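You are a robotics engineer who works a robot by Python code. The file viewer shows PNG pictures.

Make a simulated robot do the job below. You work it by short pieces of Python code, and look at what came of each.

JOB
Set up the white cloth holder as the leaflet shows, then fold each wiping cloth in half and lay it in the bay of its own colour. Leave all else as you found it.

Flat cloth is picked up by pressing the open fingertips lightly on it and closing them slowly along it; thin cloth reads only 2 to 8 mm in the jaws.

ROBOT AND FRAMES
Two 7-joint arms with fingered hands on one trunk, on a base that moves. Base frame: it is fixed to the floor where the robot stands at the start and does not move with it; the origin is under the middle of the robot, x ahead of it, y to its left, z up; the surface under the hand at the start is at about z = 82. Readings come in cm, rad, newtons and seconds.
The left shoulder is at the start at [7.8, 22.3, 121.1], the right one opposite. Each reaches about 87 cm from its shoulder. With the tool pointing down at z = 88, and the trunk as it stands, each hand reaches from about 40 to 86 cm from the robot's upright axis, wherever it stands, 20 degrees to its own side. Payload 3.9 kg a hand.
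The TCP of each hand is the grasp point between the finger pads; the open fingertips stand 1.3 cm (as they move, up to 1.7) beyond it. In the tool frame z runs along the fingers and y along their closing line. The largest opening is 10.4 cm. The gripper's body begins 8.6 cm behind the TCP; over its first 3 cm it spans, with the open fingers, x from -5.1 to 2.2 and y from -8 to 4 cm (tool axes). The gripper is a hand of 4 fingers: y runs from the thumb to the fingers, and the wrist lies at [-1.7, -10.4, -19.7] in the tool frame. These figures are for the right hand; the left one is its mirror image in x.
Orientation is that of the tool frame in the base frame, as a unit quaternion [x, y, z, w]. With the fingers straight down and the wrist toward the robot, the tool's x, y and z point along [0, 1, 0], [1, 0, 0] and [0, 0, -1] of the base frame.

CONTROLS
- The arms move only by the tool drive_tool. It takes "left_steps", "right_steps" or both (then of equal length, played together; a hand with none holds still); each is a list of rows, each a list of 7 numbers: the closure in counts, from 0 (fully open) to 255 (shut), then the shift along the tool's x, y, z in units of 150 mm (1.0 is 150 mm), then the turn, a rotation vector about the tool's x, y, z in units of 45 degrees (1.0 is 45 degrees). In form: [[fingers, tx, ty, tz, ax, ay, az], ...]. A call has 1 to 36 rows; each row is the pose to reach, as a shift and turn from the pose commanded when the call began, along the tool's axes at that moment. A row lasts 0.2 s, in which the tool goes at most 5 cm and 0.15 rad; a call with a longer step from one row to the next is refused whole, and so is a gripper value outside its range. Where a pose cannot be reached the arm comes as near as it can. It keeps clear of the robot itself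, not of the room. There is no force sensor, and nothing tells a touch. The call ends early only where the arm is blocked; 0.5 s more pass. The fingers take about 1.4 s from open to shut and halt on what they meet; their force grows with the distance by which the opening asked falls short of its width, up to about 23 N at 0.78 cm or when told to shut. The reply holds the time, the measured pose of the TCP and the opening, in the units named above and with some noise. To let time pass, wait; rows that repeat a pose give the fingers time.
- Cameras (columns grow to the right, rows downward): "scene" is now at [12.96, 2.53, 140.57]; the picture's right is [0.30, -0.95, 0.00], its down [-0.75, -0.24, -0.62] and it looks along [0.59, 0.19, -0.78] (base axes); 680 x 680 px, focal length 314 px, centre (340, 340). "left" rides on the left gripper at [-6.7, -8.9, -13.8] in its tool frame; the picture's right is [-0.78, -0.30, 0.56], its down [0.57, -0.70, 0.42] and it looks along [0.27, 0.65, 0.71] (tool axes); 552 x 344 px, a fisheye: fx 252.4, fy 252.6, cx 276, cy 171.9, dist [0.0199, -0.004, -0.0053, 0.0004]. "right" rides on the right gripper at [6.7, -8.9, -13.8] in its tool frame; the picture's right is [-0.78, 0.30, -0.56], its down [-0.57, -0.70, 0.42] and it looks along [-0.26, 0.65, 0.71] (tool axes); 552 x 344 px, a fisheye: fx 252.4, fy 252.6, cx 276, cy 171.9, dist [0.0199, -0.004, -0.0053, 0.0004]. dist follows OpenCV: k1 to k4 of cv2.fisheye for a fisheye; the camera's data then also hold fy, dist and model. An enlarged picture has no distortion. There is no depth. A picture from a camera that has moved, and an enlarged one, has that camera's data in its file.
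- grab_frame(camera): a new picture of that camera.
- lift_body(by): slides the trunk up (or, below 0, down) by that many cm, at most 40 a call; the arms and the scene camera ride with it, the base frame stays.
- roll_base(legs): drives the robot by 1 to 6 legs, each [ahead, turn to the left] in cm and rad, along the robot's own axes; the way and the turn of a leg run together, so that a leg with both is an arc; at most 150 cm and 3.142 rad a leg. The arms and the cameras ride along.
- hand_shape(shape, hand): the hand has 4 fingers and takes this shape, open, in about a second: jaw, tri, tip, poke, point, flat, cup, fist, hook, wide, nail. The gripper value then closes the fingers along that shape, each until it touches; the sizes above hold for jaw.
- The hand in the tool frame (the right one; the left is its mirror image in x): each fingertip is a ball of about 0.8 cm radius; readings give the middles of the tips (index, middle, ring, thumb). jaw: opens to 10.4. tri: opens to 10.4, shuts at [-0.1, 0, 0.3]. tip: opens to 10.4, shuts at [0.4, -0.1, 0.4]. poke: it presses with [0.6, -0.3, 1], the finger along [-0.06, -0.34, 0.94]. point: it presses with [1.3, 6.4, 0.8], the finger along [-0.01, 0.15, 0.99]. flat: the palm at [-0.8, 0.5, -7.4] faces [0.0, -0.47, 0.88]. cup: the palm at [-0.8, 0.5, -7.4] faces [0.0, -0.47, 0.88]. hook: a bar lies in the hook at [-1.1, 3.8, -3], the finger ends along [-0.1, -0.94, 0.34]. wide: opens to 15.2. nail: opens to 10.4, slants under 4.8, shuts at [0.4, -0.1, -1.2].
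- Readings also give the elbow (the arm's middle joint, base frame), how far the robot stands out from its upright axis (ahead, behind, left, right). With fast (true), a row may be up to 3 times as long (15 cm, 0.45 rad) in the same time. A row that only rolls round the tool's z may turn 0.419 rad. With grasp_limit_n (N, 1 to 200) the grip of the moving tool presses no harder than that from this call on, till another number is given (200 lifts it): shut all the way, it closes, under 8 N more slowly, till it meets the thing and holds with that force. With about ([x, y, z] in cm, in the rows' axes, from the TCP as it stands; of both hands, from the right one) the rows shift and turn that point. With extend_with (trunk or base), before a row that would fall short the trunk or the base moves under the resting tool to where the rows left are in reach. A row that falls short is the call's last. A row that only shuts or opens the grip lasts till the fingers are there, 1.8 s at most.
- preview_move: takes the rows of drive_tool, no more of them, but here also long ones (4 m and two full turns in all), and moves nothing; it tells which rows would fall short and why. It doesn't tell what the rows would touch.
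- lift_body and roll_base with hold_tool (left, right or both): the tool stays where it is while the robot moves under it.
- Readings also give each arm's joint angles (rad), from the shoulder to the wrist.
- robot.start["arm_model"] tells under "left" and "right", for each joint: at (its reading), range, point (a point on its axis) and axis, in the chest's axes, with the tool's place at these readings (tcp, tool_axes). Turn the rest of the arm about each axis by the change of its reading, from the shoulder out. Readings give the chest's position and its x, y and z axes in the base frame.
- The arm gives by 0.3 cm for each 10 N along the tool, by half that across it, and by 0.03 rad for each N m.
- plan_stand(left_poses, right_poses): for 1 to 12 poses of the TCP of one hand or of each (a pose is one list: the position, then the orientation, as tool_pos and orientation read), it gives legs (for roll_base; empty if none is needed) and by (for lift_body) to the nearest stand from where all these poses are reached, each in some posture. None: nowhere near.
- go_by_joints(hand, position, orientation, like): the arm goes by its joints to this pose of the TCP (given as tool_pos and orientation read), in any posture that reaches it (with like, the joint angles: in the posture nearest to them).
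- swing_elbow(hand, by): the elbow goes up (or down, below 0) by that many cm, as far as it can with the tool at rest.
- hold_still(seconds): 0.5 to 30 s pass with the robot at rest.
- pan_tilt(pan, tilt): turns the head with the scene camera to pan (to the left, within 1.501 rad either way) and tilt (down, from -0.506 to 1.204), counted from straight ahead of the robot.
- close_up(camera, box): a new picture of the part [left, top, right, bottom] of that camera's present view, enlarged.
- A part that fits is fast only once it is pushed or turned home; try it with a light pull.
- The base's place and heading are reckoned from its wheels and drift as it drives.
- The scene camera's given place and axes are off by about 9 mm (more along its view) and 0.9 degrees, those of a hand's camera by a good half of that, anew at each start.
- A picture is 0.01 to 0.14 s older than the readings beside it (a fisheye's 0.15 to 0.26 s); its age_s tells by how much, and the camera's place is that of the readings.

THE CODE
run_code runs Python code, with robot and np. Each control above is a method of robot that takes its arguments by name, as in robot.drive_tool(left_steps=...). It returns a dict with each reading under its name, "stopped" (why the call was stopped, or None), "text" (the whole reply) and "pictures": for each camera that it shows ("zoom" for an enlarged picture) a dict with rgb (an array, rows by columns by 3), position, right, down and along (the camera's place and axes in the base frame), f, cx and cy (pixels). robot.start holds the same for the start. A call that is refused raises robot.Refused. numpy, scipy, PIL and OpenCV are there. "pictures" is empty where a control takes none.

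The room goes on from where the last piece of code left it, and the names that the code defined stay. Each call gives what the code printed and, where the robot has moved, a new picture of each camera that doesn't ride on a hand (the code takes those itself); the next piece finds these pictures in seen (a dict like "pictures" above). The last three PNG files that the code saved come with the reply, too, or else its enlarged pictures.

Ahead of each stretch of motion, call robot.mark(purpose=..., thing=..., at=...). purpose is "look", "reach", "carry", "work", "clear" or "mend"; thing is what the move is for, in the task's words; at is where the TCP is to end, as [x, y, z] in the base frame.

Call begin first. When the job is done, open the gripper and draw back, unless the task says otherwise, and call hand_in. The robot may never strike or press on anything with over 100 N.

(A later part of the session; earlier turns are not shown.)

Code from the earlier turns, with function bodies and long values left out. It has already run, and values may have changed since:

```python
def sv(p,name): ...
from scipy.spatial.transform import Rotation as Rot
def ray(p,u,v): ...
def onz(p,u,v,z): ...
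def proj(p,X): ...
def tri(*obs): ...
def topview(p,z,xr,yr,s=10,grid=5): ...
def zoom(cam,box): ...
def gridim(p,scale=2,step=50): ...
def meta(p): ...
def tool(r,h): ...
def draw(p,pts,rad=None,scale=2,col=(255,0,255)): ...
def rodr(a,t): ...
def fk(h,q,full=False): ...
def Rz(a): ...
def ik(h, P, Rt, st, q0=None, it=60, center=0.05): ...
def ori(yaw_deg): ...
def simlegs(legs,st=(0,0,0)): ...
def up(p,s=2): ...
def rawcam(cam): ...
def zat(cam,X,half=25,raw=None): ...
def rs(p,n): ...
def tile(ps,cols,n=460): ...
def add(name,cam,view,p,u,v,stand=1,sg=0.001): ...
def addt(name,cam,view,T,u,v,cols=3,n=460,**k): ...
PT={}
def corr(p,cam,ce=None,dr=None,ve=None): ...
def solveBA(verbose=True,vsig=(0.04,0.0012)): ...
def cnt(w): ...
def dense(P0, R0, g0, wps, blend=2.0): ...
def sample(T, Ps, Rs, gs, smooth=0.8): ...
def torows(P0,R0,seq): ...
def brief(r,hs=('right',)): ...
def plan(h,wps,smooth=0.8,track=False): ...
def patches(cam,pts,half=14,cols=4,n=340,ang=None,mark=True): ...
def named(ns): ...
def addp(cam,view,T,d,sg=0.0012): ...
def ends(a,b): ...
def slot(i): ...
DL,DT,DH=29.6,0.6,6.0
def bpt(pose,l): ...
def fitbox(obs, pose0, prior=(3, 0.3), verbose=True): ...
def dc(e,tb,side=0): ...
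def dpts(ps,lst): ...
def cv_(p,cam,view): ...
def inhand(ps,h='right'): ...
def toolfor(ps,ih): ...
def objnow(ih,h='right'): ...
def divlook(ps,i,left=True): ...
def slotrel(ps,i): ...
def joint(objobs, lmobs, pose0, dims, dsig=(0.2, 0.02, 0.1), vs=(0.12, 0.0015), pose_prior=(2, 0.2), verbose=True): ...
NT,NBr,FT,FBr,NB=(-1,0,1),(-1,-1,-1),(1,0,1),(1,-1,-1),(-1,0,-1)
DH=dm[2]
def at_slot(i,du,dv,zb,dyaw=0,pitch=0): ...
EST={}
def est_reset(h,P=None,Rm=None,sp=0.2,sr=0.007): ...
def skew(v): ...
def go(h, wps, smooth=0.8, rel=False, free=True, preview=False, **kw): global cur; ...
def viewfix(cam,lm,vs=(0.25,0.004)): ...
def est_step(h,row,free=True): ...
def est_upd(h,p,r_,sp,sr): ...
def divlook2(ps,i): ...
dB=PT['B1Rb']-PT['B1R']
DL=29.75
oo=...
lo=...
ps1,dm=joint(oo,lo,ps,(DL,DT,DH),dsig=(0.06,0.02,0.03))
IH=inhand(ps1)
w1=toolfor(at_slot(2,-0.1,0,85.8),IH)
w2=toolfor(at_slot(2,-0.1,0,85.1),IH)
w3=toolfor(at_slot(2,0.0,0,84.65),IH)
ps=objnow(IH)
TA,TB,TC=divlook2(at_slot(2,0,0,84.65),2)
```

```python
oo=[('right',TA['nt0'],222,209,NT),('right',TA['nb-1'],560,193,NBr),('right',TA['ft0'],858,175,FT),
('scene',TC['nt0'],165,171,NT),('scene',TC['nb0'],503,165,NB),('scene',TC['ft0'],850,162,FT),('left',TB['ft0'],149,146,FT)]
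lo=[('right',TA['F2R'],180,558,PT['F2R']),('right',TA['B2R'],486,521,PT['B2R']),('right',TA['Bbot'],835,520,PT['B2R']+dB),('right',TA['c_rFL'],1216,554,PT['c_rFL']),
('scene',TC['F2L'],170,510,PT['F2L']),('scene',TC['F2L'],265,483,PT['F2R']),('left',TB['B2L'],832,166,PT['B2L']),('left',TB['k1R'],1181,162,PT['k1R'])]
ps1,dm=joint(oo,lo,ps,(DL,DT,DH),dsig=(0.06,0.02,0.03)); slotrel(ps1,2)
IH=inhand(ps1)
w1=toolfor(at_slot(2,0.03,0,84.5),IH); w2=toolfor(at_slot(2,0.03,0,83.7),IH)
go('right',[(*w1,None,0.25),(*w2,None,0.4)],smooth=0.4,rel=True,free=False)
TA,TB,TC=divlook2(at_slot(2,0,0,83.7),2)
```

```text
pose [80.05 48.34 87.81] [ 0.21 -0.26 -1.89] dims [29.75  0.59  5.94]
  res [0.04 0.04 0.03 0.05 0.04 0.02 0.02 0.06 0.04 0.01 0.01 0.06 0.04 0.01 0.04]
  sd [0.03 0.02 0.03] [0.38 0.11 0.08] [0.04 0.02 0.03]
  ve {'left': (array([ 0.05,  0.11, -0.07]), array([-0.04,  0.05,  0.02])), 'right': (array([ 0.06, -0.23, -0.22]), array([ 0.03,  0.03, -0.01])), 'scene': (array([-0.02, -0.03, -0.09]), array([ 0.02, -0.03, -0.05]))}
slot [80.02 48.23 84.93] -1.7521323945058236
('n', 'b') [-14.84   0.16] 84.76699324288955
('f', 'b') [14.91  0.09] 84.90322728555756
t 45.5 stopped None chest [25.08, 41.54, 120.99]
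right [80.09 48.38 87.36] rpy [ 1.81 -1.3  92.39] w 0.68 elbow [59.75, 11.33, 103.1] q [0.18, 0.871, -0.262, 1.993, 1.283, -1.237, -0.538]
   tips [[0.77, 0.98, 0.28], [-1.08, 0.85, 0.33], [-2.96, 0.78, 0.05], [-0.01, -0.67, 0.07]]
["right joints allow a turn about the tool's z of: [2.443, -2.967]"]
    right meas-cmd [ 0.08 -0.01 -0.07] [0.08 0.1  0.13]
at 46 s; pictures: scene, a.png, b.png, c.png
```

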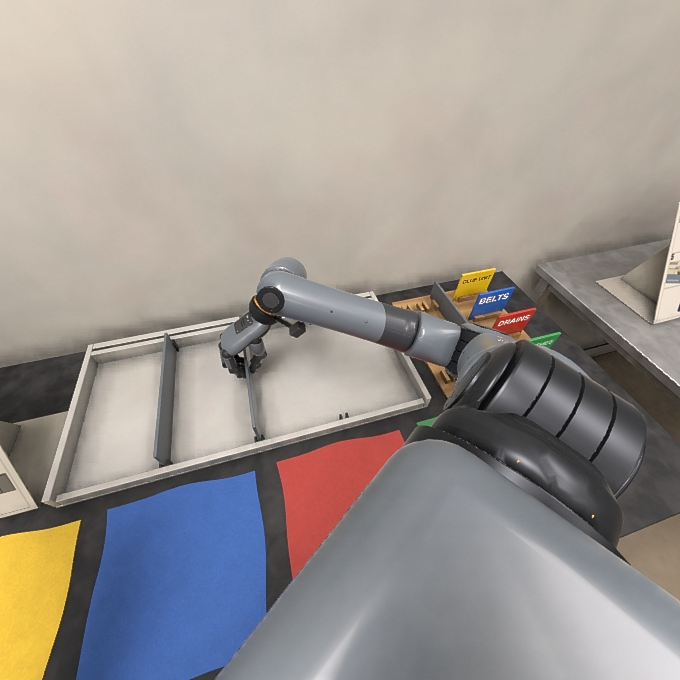

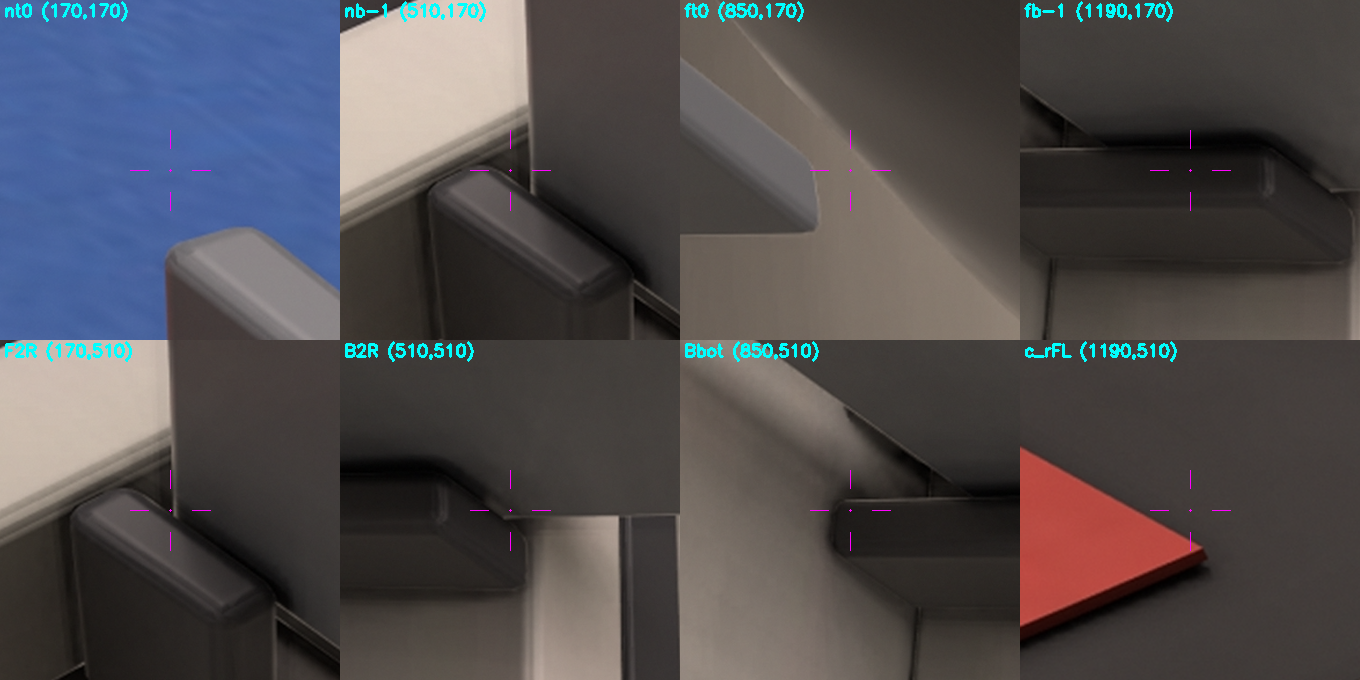

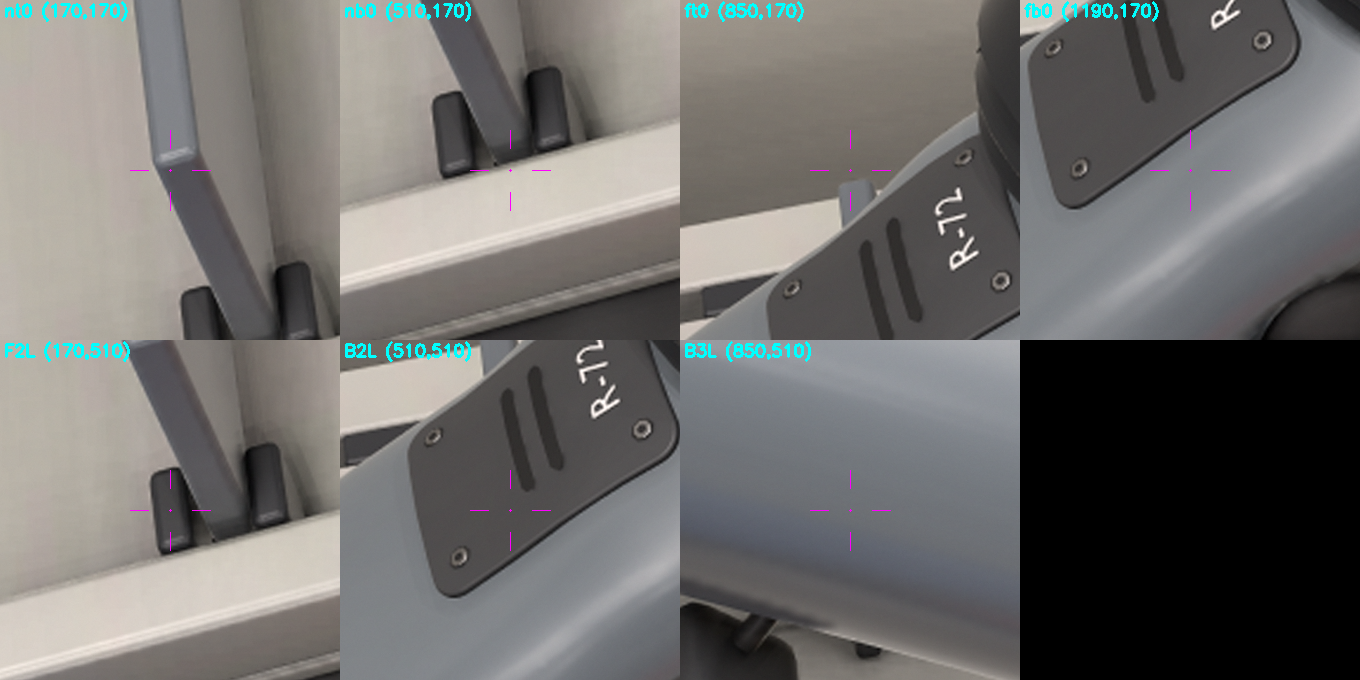

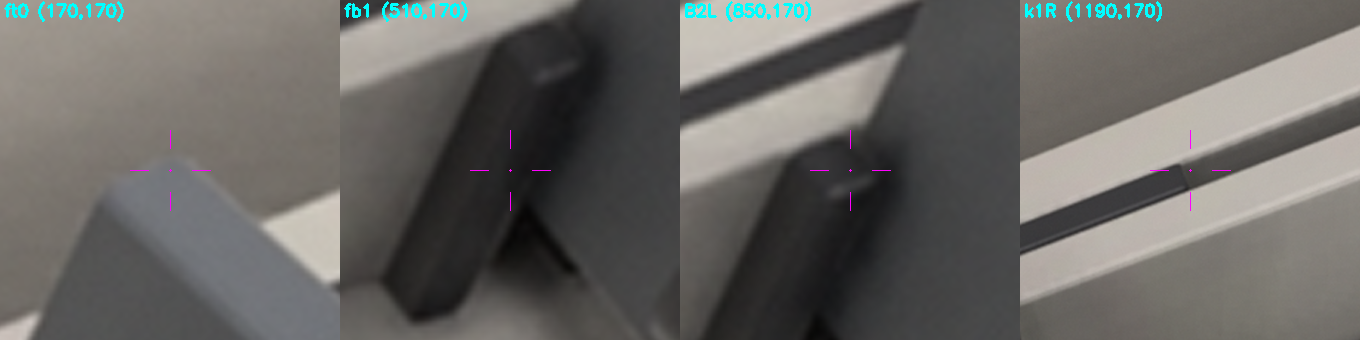

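```python
robot.mark(purpose='work',thing='second divider',at=[80.0,48.3,86.0])
P,Rm=EST['right'][:2]
Rm2=Rot.from_euler('y',-0.5,degrees=True).as_matrix()@Rm
go('right',[(P+[0,0,-1.85],Rm2,None,0.5)],smooth=0.5,free=False)
im,T1=patches('scene',dpts(at_slot(2,0,0,82.3),[('n','t',0),('f','t',0)])+named(['F2L','F1L']),half=12)
P,Rm=EST['right'][:2]
go('right',[(P+[0,0,0.8],None,None,0.4)],smooth=0.4,free=False)
im2,T2=patches('scene',dpts(at_slot(2,0,0,82.3),[('n','t',0),('f','t',0)])+named(['F2L'])+dpts(at_slot(1,0,0,82.3),[('n','t',0)]),half=12)
sv(np.vstack([im,im2]),'a.png')
```

```text
t 47.0 stopped None chest [24.84, 41.51, 121.01]
right [79.97 48.34 86.13] rpy [ 1.01 -1.28 92.28] w 0.68 elbow [59.18, 11.12, 102.1] q [0.166, 0.86, -0.281, 1.983, 1.257, -1.208, -0.555]
   tips [[0.77, 0.98, 0.28], [-1.08, 0.85, 0.33], [-2.96, 0.78, 0.05], [-0.01, -0.67, 0.07]]
["right joints allow a turn about the tool's z of: [2.618, -2.967]"]
    right meas-cmd [-0.04 -0.05  0.55] [ 0.09 -0.2   0.01]
t 47.9 stopped None chest [25.08, 41.38, 121.12]
right [80.   48.36 86.14] rpy [ 1.47 -1.18 92.39] w 0.66 elbow [59.2, 11.47, 102.41] q [0.169, 0.864, -0.279, 1.986, 1.26, -1.216, -0.55]
   tips [[0.77, 0.98, 0.28], [-1.08, 0.85, 0.33], [-2.96, 0.78, 0.05], [-0.01, -0.67, 0.07]]
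["right joints allow a turn about the tool's z of: [2.443, -2.967]"]
    right meas-cmd [-0.01 -0.03 -0.24] [-0.03  0.25  0.13]
at 48 s; pictures: scene, a.png
```

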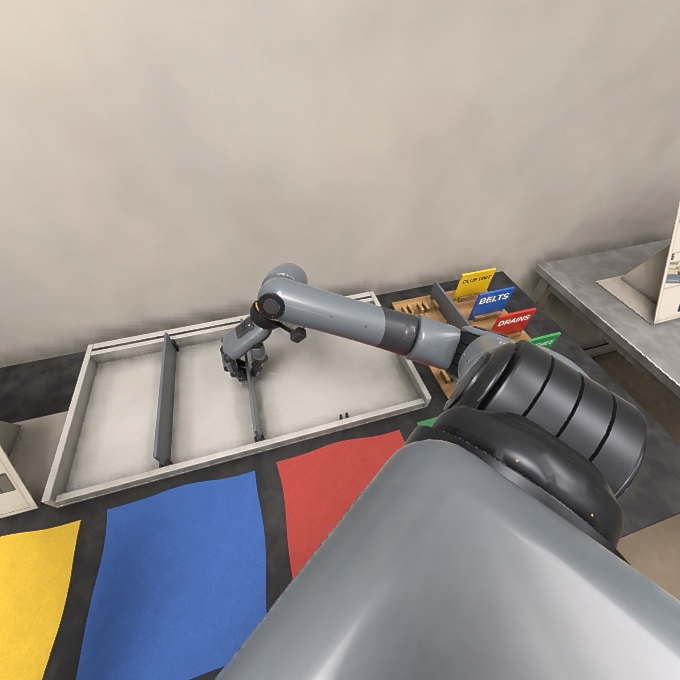

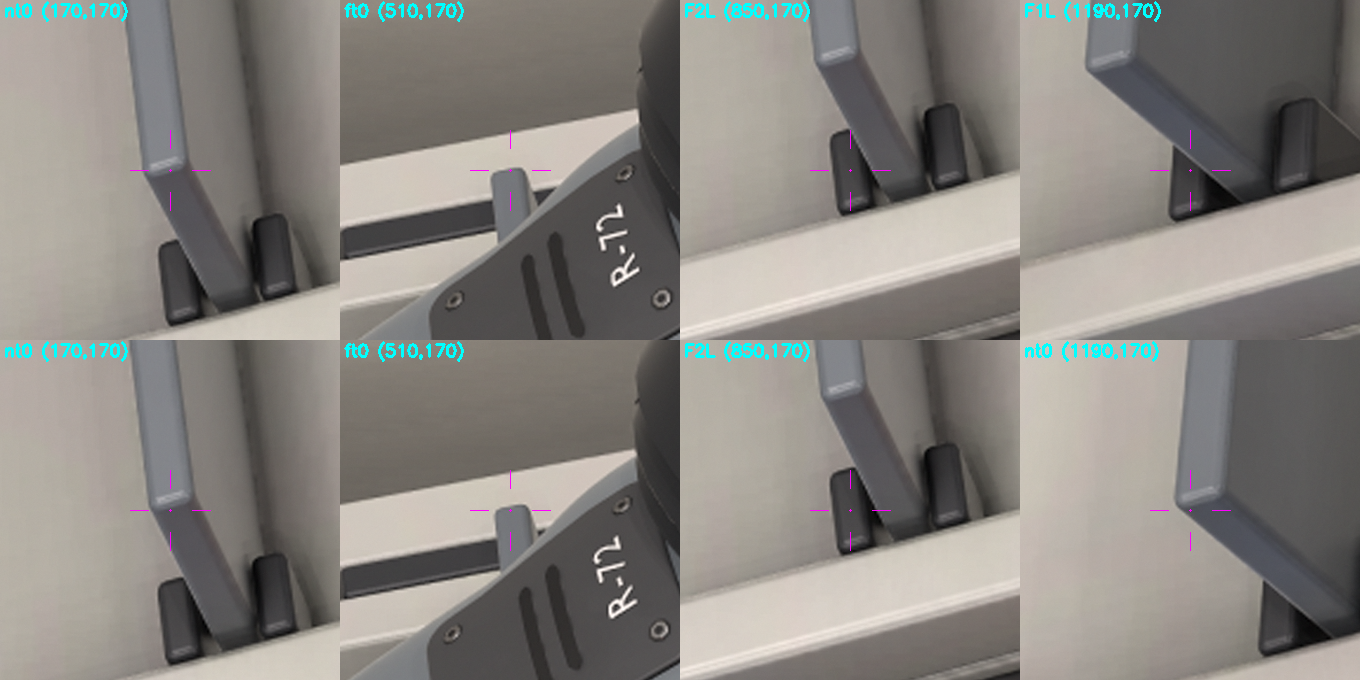

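```python
c3,yaw3,ln=ends('D3nt','D3ft'); print(c3,yaw3); Rg=ori(90+yaw3)
P=EST['right'][0]
robot.mark(purpose='reach',thing='third divider',at=[float(c3[0]),float(c3[1]),86.6])
wps=[(P+[0,0,-0.2],None,cnt(2.3),0.1),(P+[0,0,5],None,None,2.5),([80,41,94],ori(90),None),([c3[0],c3[1]+4,94],Rg,None),([c3[0],c3[1]+0.25,91.5],Rg,None,2.5)]
go('right',wps,preview=True); go('right',wps)
im,TA1=patches('right',named(['D3nt','D3ft','F3R','c_rFR','bFL','gFR','RL','BL']),half=18); sv(im,'a.png')
sv(up(rawcam('right')),'b.png')
```

```text
[78.36 -3.26 88.44] -1.845410192102606
21 every row is in reach
t 53.0 stopped None chest [24.96, 41.41, 120.99]
right [78.24 -3.16 91.22] rpy [ 0.23 -0.34 88.28] w 2.27 elbow [46.86, -1.17, 110.51] q [-0.564, 1.054, 0.822, 1.412, 1.798, -1.766, -1.567]
   tips [[0.77, 1.93, 0.5], [-1.14, 1.88, 0.42], [-3.12, 1.95, -0.01], [-0.01, -2.05, 0.36]]
["right joints allow a turn about the tool's z of: [3.142, -1.745]"]
    right meas-cmd [-0.12 -0.15 -0.28] [0.35 0.22 0.13]
at 53 s; pictures: scene, a.png, b.png
```

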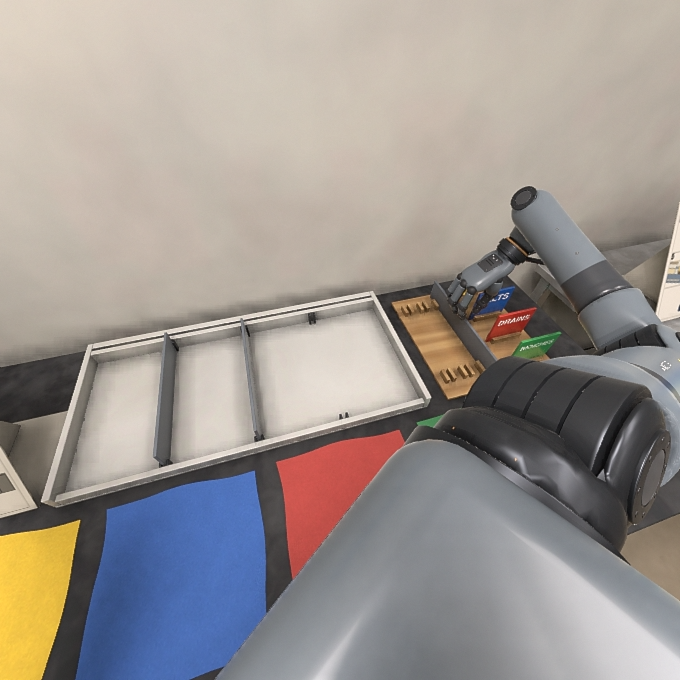

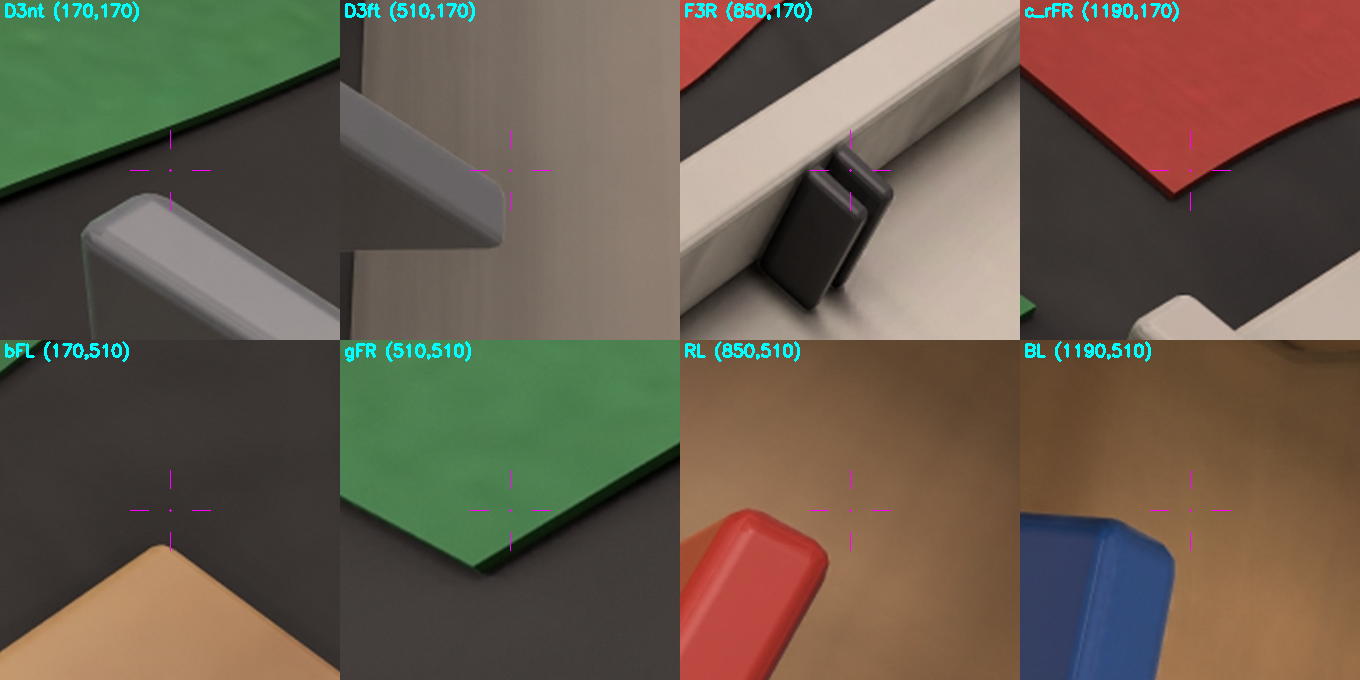

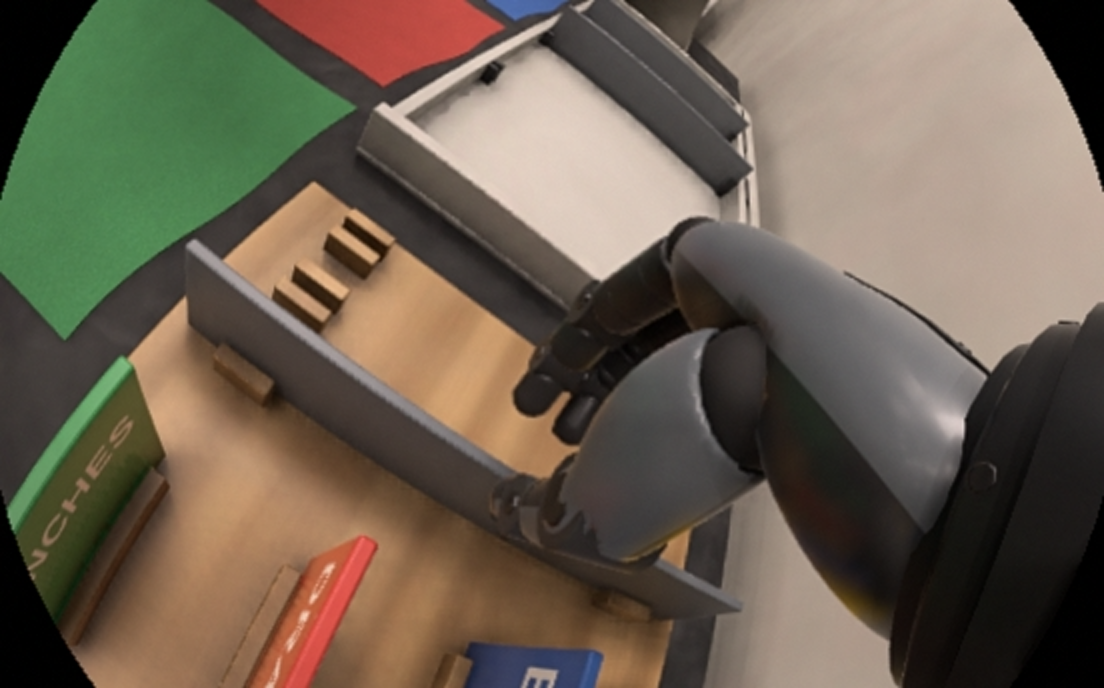

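```python
lm=[(TA1['D3nt'],116,210,PT['D3nt']),(TA1['D3ft'],504,215,PT['D3ft']),(TA1['F3R'],839,189,PT['F3R']),(TA1['c_rFR'],1174,193,PT['c_rFR']),(TA1['gFR'],474,567,PT['gFR'])]
Ptrue,Rtrue=viewfix('right',lm); est_upd('right',Ptrue,Rtrue,0.1,0.003); print(EST['right'][0])
addp('right','right6',TA1,{'D3nt':(116,210),'D3ft':(504,215),'F3R':(839,189),'c_rFR':(1174,193),'gFR':(474,567),'RL':(790,527),'BL':(1142,537)},sg=0.002)
IH2=IH
go('right',[([c3[0],c3[1]+0.25,90],Rg,None,2),([c3[0],c3[1]+0.25,86.6],Rg,None,2),([c3[0],c3[1]+0.05,86.6],Rg,cnt(1.2),1),([c3[0],c3[1]+0.05,86.6],Rg,255,1)],smooth=0.6,free=False)
sv(up(rawcam('right')),'a.png')
```

```text
res [0.06 0.02 0.01 0.02 0.06] cam shift [0.05 0.33 0.14] rot [0.08 0.18 0.04]
true-read TCP [0.01 0.35 0.13]
[78.3  -2.93 91.36]
t 55.5 stopped None chest [24.97, 41.42, 120.98]
right [78.24 -3.17 86.65] rpy [-0.11 -0.12 88.51] w 0.47 elbow [47.27, -0.71, 109.27] q [-0.511, 1.016, 0.731, 1.349, 1.74, -1.709, -1.649]
   tips [[0.79, 0.9, 0.24], [-1.16, 0.86, 0.33], [-3.06, 0.95, 0.06], [0.02, -0.78, 0.3]]
["right joints allow a turn about the tool's z of: [5.411, -1.745]"]
    right meas-cmd [-0.12  0.04  0.05] [ 0.11 -0.12  0.36]
at 55 s; pictures: scene, a.png
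```

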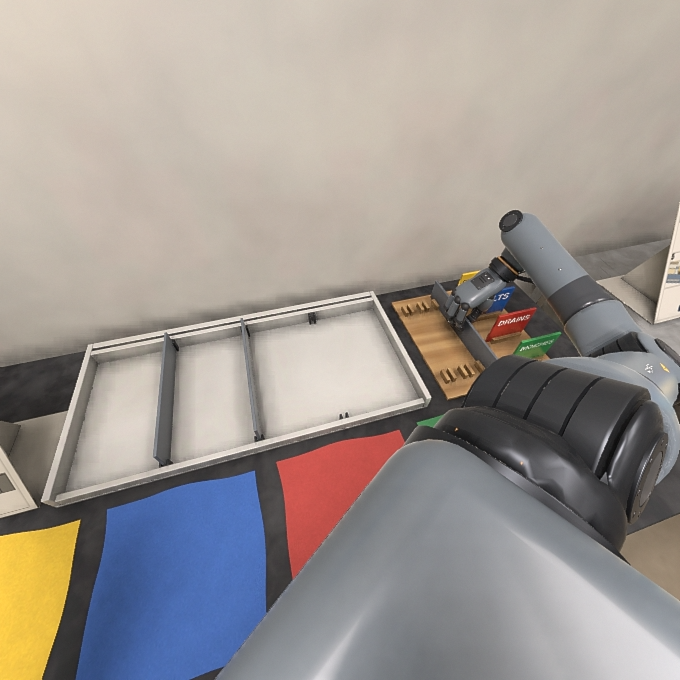

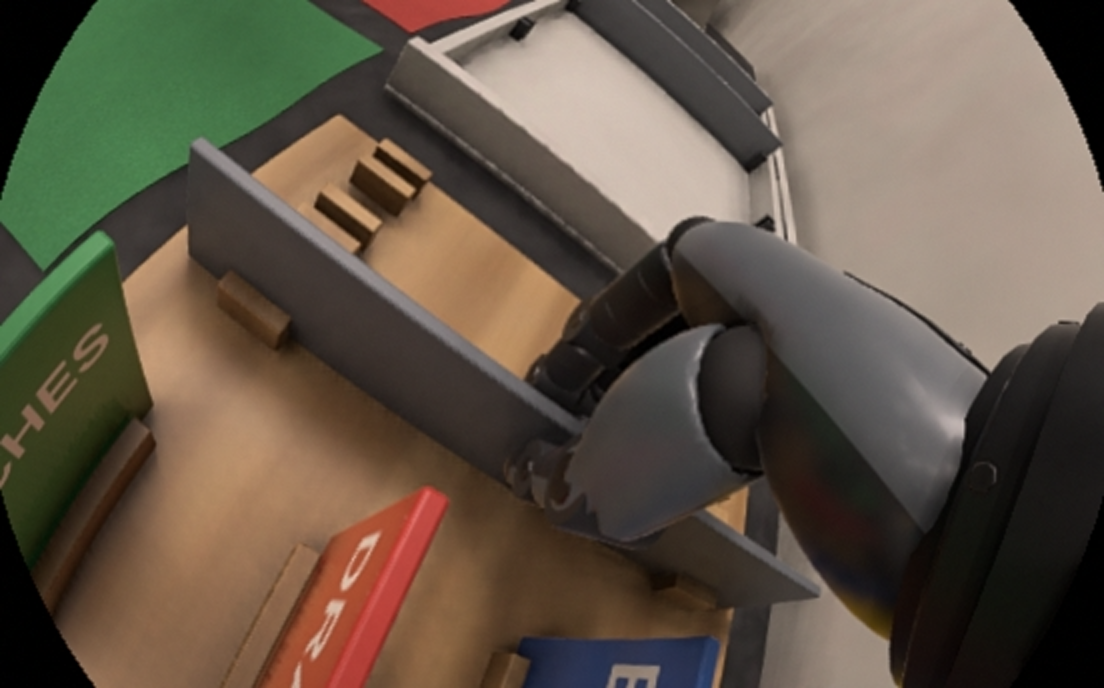

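```python
s3,ys3=slot(3)
robot.mark(purpose='carry',thing='third divider',at=[float(s3[0]),float(s3[1]),86.2])
P0=EST['right'][0]; Pt,Rt=toolfor(at_slot(3,-0.15,0,86.7),IH2)
wps=[([P0[0],P0[1],90],Rg,None,1.5),([P0[0],P0[1]+1.5,93.5],Rg,None,3),([Pt[0],Pt[1]-3,93],Rt,None),(Pt,None,None,2)]
go('right',wps,preview=True); go('right',wps)
R5=rawcam('right'); sv(up(R5),'c.png')
TA,TB,TC=divlook2(objnow(IH2),3)
```

```text
16 every row is in reach
t 59.0 stopped None chest [24.98, 41.41, 121.04]
right [79.49 31.05 90.21] rpy [ 1.59 -0.83 92.17] w 0.45 elbow [52.34, 2.17, 107.34] q [-0.284, 1.056, 0.253, 2.087, 1.621, -1.323, -0.833]
   tips [[0.79, 0.9, 0.24], [-1.16, 0.86, 0.33], [-3.03, 0.74, 0.03], [0.02, -0.78, 0.3]]
["right joints allow a turn about the tool's z of: [2.269, -2.793]"]
    right meas-cmd [ 0.1  -0.25 -0.14] [-0.49 -0.05  0.02]
at 59 s; pictures: scene, c.png, a.png, b.png
```

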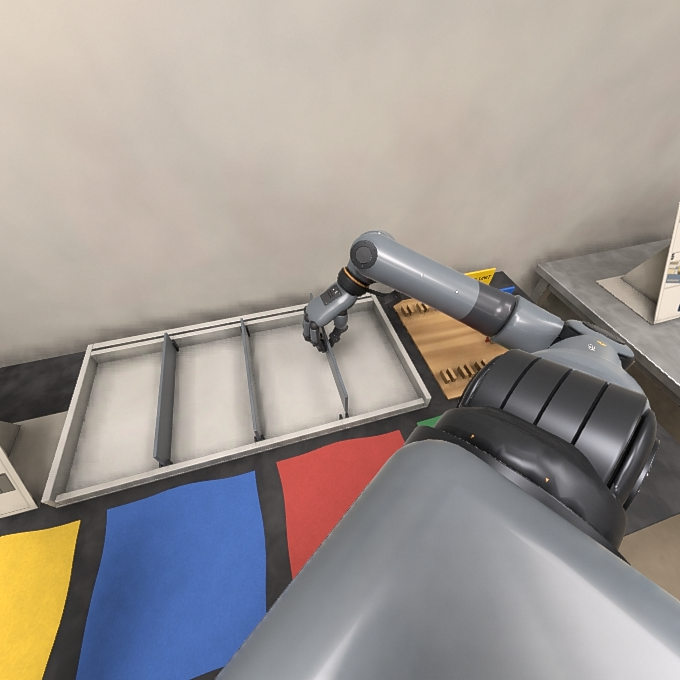

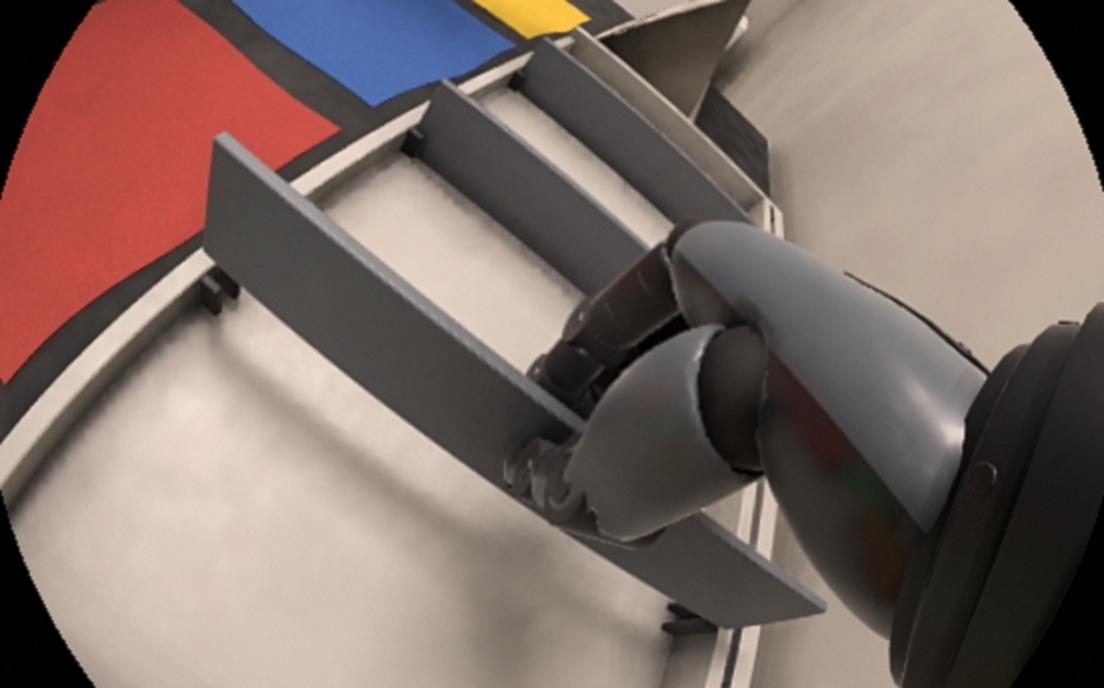

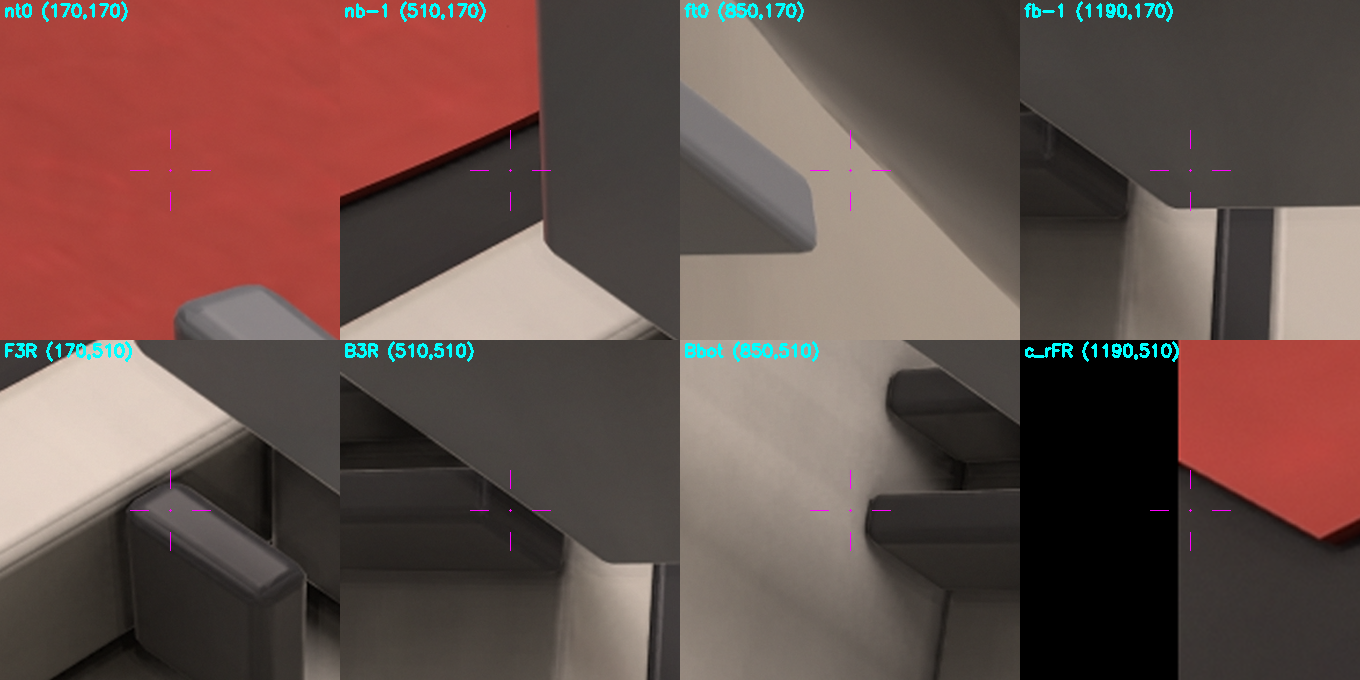

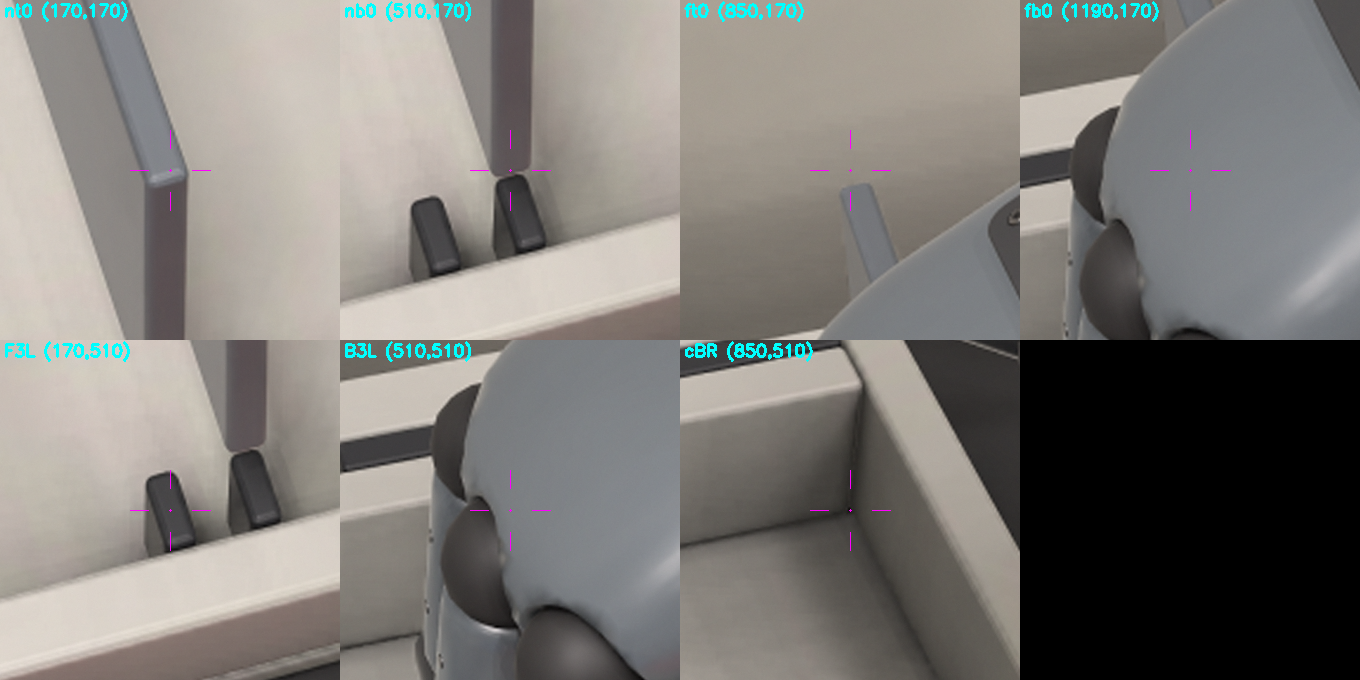

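```python
oo=[('right',TA['nt0'],217,291,NT),('right',TA['nb-1'],545,248,NBr),('right',TA['ft0'],814,214,FT),('right',TA['fb-1'],1170,209,FBr),
('scene',TC['nt0'],166,179,NT),('scene',TC['nb0'],511,175,NB),('scene',TC['ft0'],855,185,FT)]
lo=[('right',TA['F3R'],216,545,PT['F3R']),('right',TA['B3R'],522,519,PT['B3R']),('right',TA['Bbot'],867,518,PT['B3R']+dB),('right',TA['c_rFR'],1318,539,PT['c_rFR']),
('scene',TC['F3L'],170,510,PT['F3L']),('scene',TC['F3L'],255,487,PT['F3R']),('scene',TC['cBR'],850,513,PT['cBR'])]
ps1,dm=joint(oo,lo,objnow(IH2),(DL,DT,DH),dsig=(0.05,0.02,0.02)); slotrel(ps1,3)
IH=inhand(ps1)
w1=toolfor(at_slot(3,-0.12,0,85.9),IH)
go('right',[(*w1,None,0.4)],smooth=0.5,rel=True)
TA,TB,TC=divlook2(at_slot(3,-0.12,0,85.9),3)
```

```text
pose [79.55 30.86 89.15] [-1.03  0.09 -1.95] dims [29.79  0.6   5.94]
  res [0.06 0.02 0.03 0.01 0.04 0.04 0.03 0.04 0.01 0.04 0.06 0.03 0.04 0.04]
  sd [0.03 0.02 0.03] [0.3  0.11 0.07] [0.04 0.02 0.02]
  ve {'right': (array([-0.1 , -0.19, -0.16]), array([ 0.01, -0.15,  0.05])), 'scene': (array([ 0.05,  0.03, -0.05]), array([ 0.04, -0.02,  0.01]))}
slot [79.52 31.24 84.93] -1.7822788851695521
('n', 'b') [-14.84  -0.39] 86.20029395989351
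('f', 'b') [14.91 -0.47] 86.15564652530315
t 59.8 stopped None chest [24.98, 41.42, 121.04]
right [79.45 31.42 90.02] rpy [ 1.34 -2.2  92.04] w 0.45 elbow [51.94, 2.06, 107.1] q [-0.29, 1.04, 0.255, 2.087, 1.627, -1.312, -0.843]
   tips [[0.79, 0.9, 0.24], [-1.16, 0.86, 0.33], [-3.03, 0.74, 0.03], [0.02, -0.78, 0.3]]
["right joints allow a turn about the tool's z of: [2.269, -2.793]"]
    right meas-cmd [ 0.2  -0.22 -0.02] [-0.08 -0.13 -0.27]
at 60 s; pictures: scene, a.png, b.png
```

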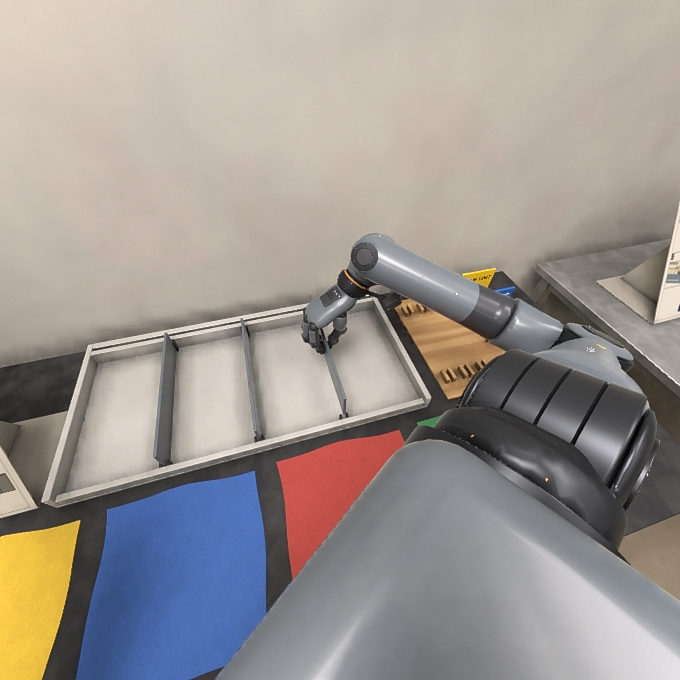

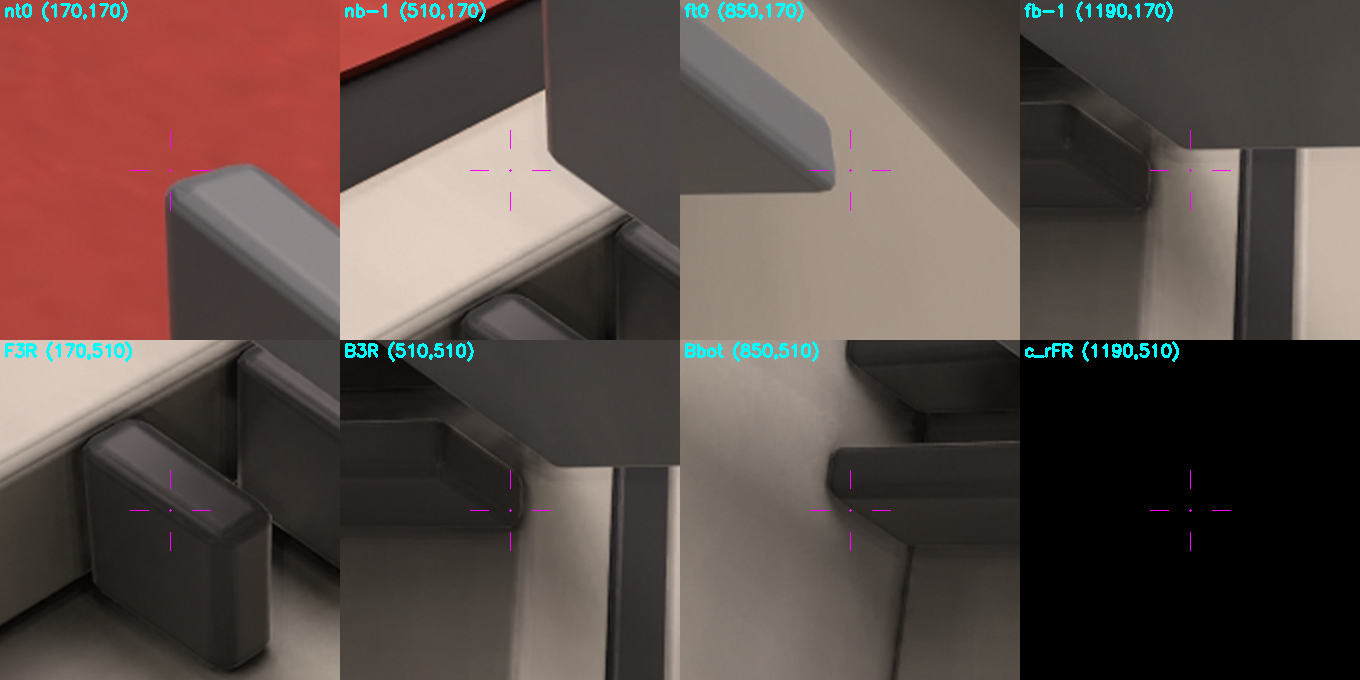

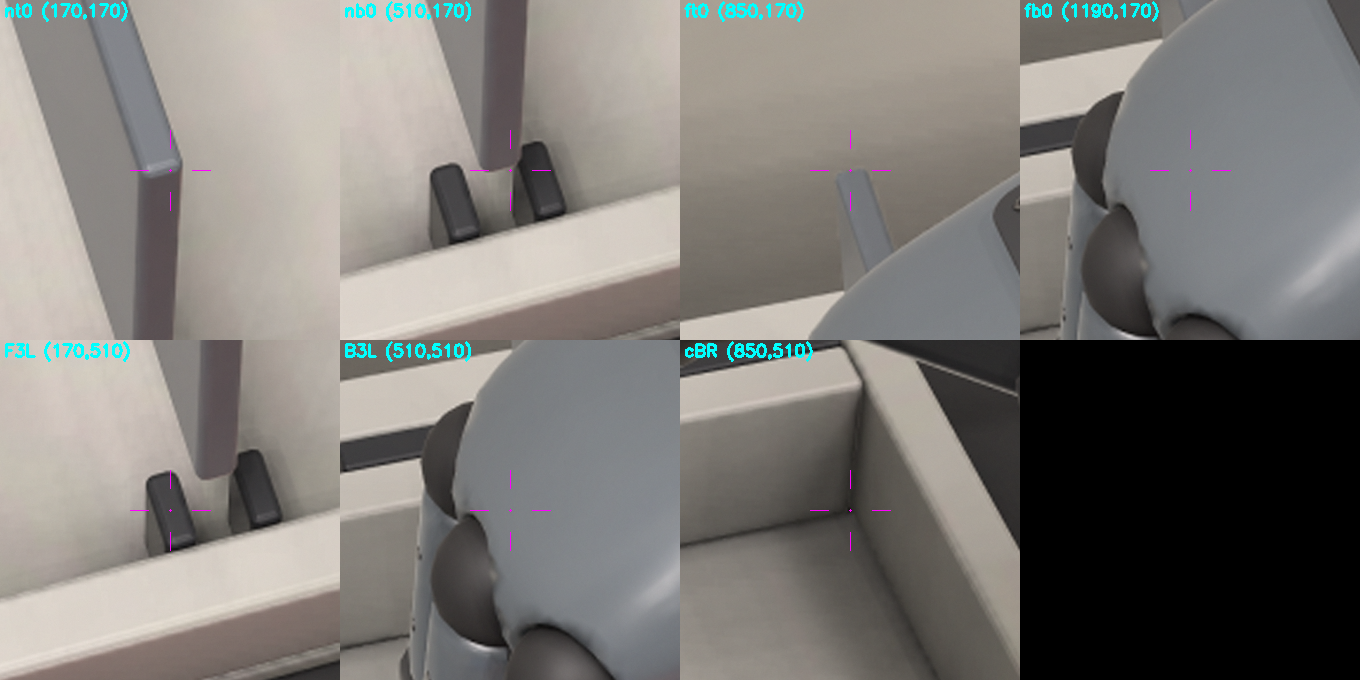

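```python
oo=[('right',TA['nt0'],208,171,NT),('right',TA['nb-1'],549,158,NBr),('right',TA['ft0'],833,154,FT),('right',TA['fb-1'],1182,149,FBr),
('scene',TC['nt0'],160,169,NT),('scene',TC['nb0'],500,169,NB),('scene',TC['ft0'],851,169,FT)]
lo=[('right',TA['F3R'],178,483,PT['F3R']),('right',TA['B3R'],482,474,PT['B3R']),('right',TA['Bbot'],829,474,PT['B3R']+dB),
('scene',TC['F3L'],170,510,PT['F3L']),('scene',TC['F3L'],255,487,PT['F3R']),('scene',TC['cBR'],850,513,PT['cBR'])]
ps1,dm=joint(oo,lo,at_slot(3,-0.12,0,85.9),(DL,DT,DH),dsig=(0.05,0.02,0.02)); slotrel(ps1,3)
IH=inhand(ps1)
w1=toolfor(at_slot(3,-0.1,0,85.8),IH); w2=toolfor(at_slot(3,-0.1,0,85.1),IH); w3=toolfor(at_slot(3,0.0,0,84.6),IH)
go('right',[(*w1,None,0.3),(*w2,None,0.4),(*w3,None,0.4)],smooth=0.4,rel=True,free=False)
TA,TB,TC=divlook2(at_slot(3,0,0,84.6),3)
```

```text
pose [79.54 31.26 88.84] [ 0.27 -0.22 -2.09] dims [29.78  0.6   5.94]
  res [0.01 0.01 0.03 0.02 0.01 0.02 0.04 0.02 0.04 0.03 0.02 0.03 0.02]
  sd [0.03 0.02 0.04] [0.3  0.11 0.08] [0.04 0.02 0.02]
  ve {'right': (array([ 0.12,  0.18, -0.18]), array([-0.06,  0.01, -0.08])), 'scene': (array([ 0.02, -0.  , -0.1 ]), array([ 0.04, -0.01,  0.04]))}
slot [79.52 31.24 84.93] -1.7822788851695521
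('n', 'b') [-14.85   0.12] 85.80863626916907
('f', 'b') [14.9  -0.04] 85.92133216478715
t 61.3 stopped None chest [24.99, 41.41, 121.04]
right [79.33 31.28 88.74] rpy [ 1.91 -1.88 92.72] w 0.46 elbow [51.65, 2.4, 107.05] q [-0.281, 1.033, 0.222, 2.068, 1.611, -1.304, -0.864]
   tips [[0.79, 0.9, 0.24], [-1.09, 0.79, 0.31], [-3.03, 0.74, 0.03], [0.12, -0.8, 0.19]]
["right joints allow a turn about the tool's z of: [2.443, -2.793]"]
    right meas-cmd [ 0.06 -0.31 -0.03] [-0.15  0.22  0.16]
at 61 s; pictures: scene, a.png, b.png
```

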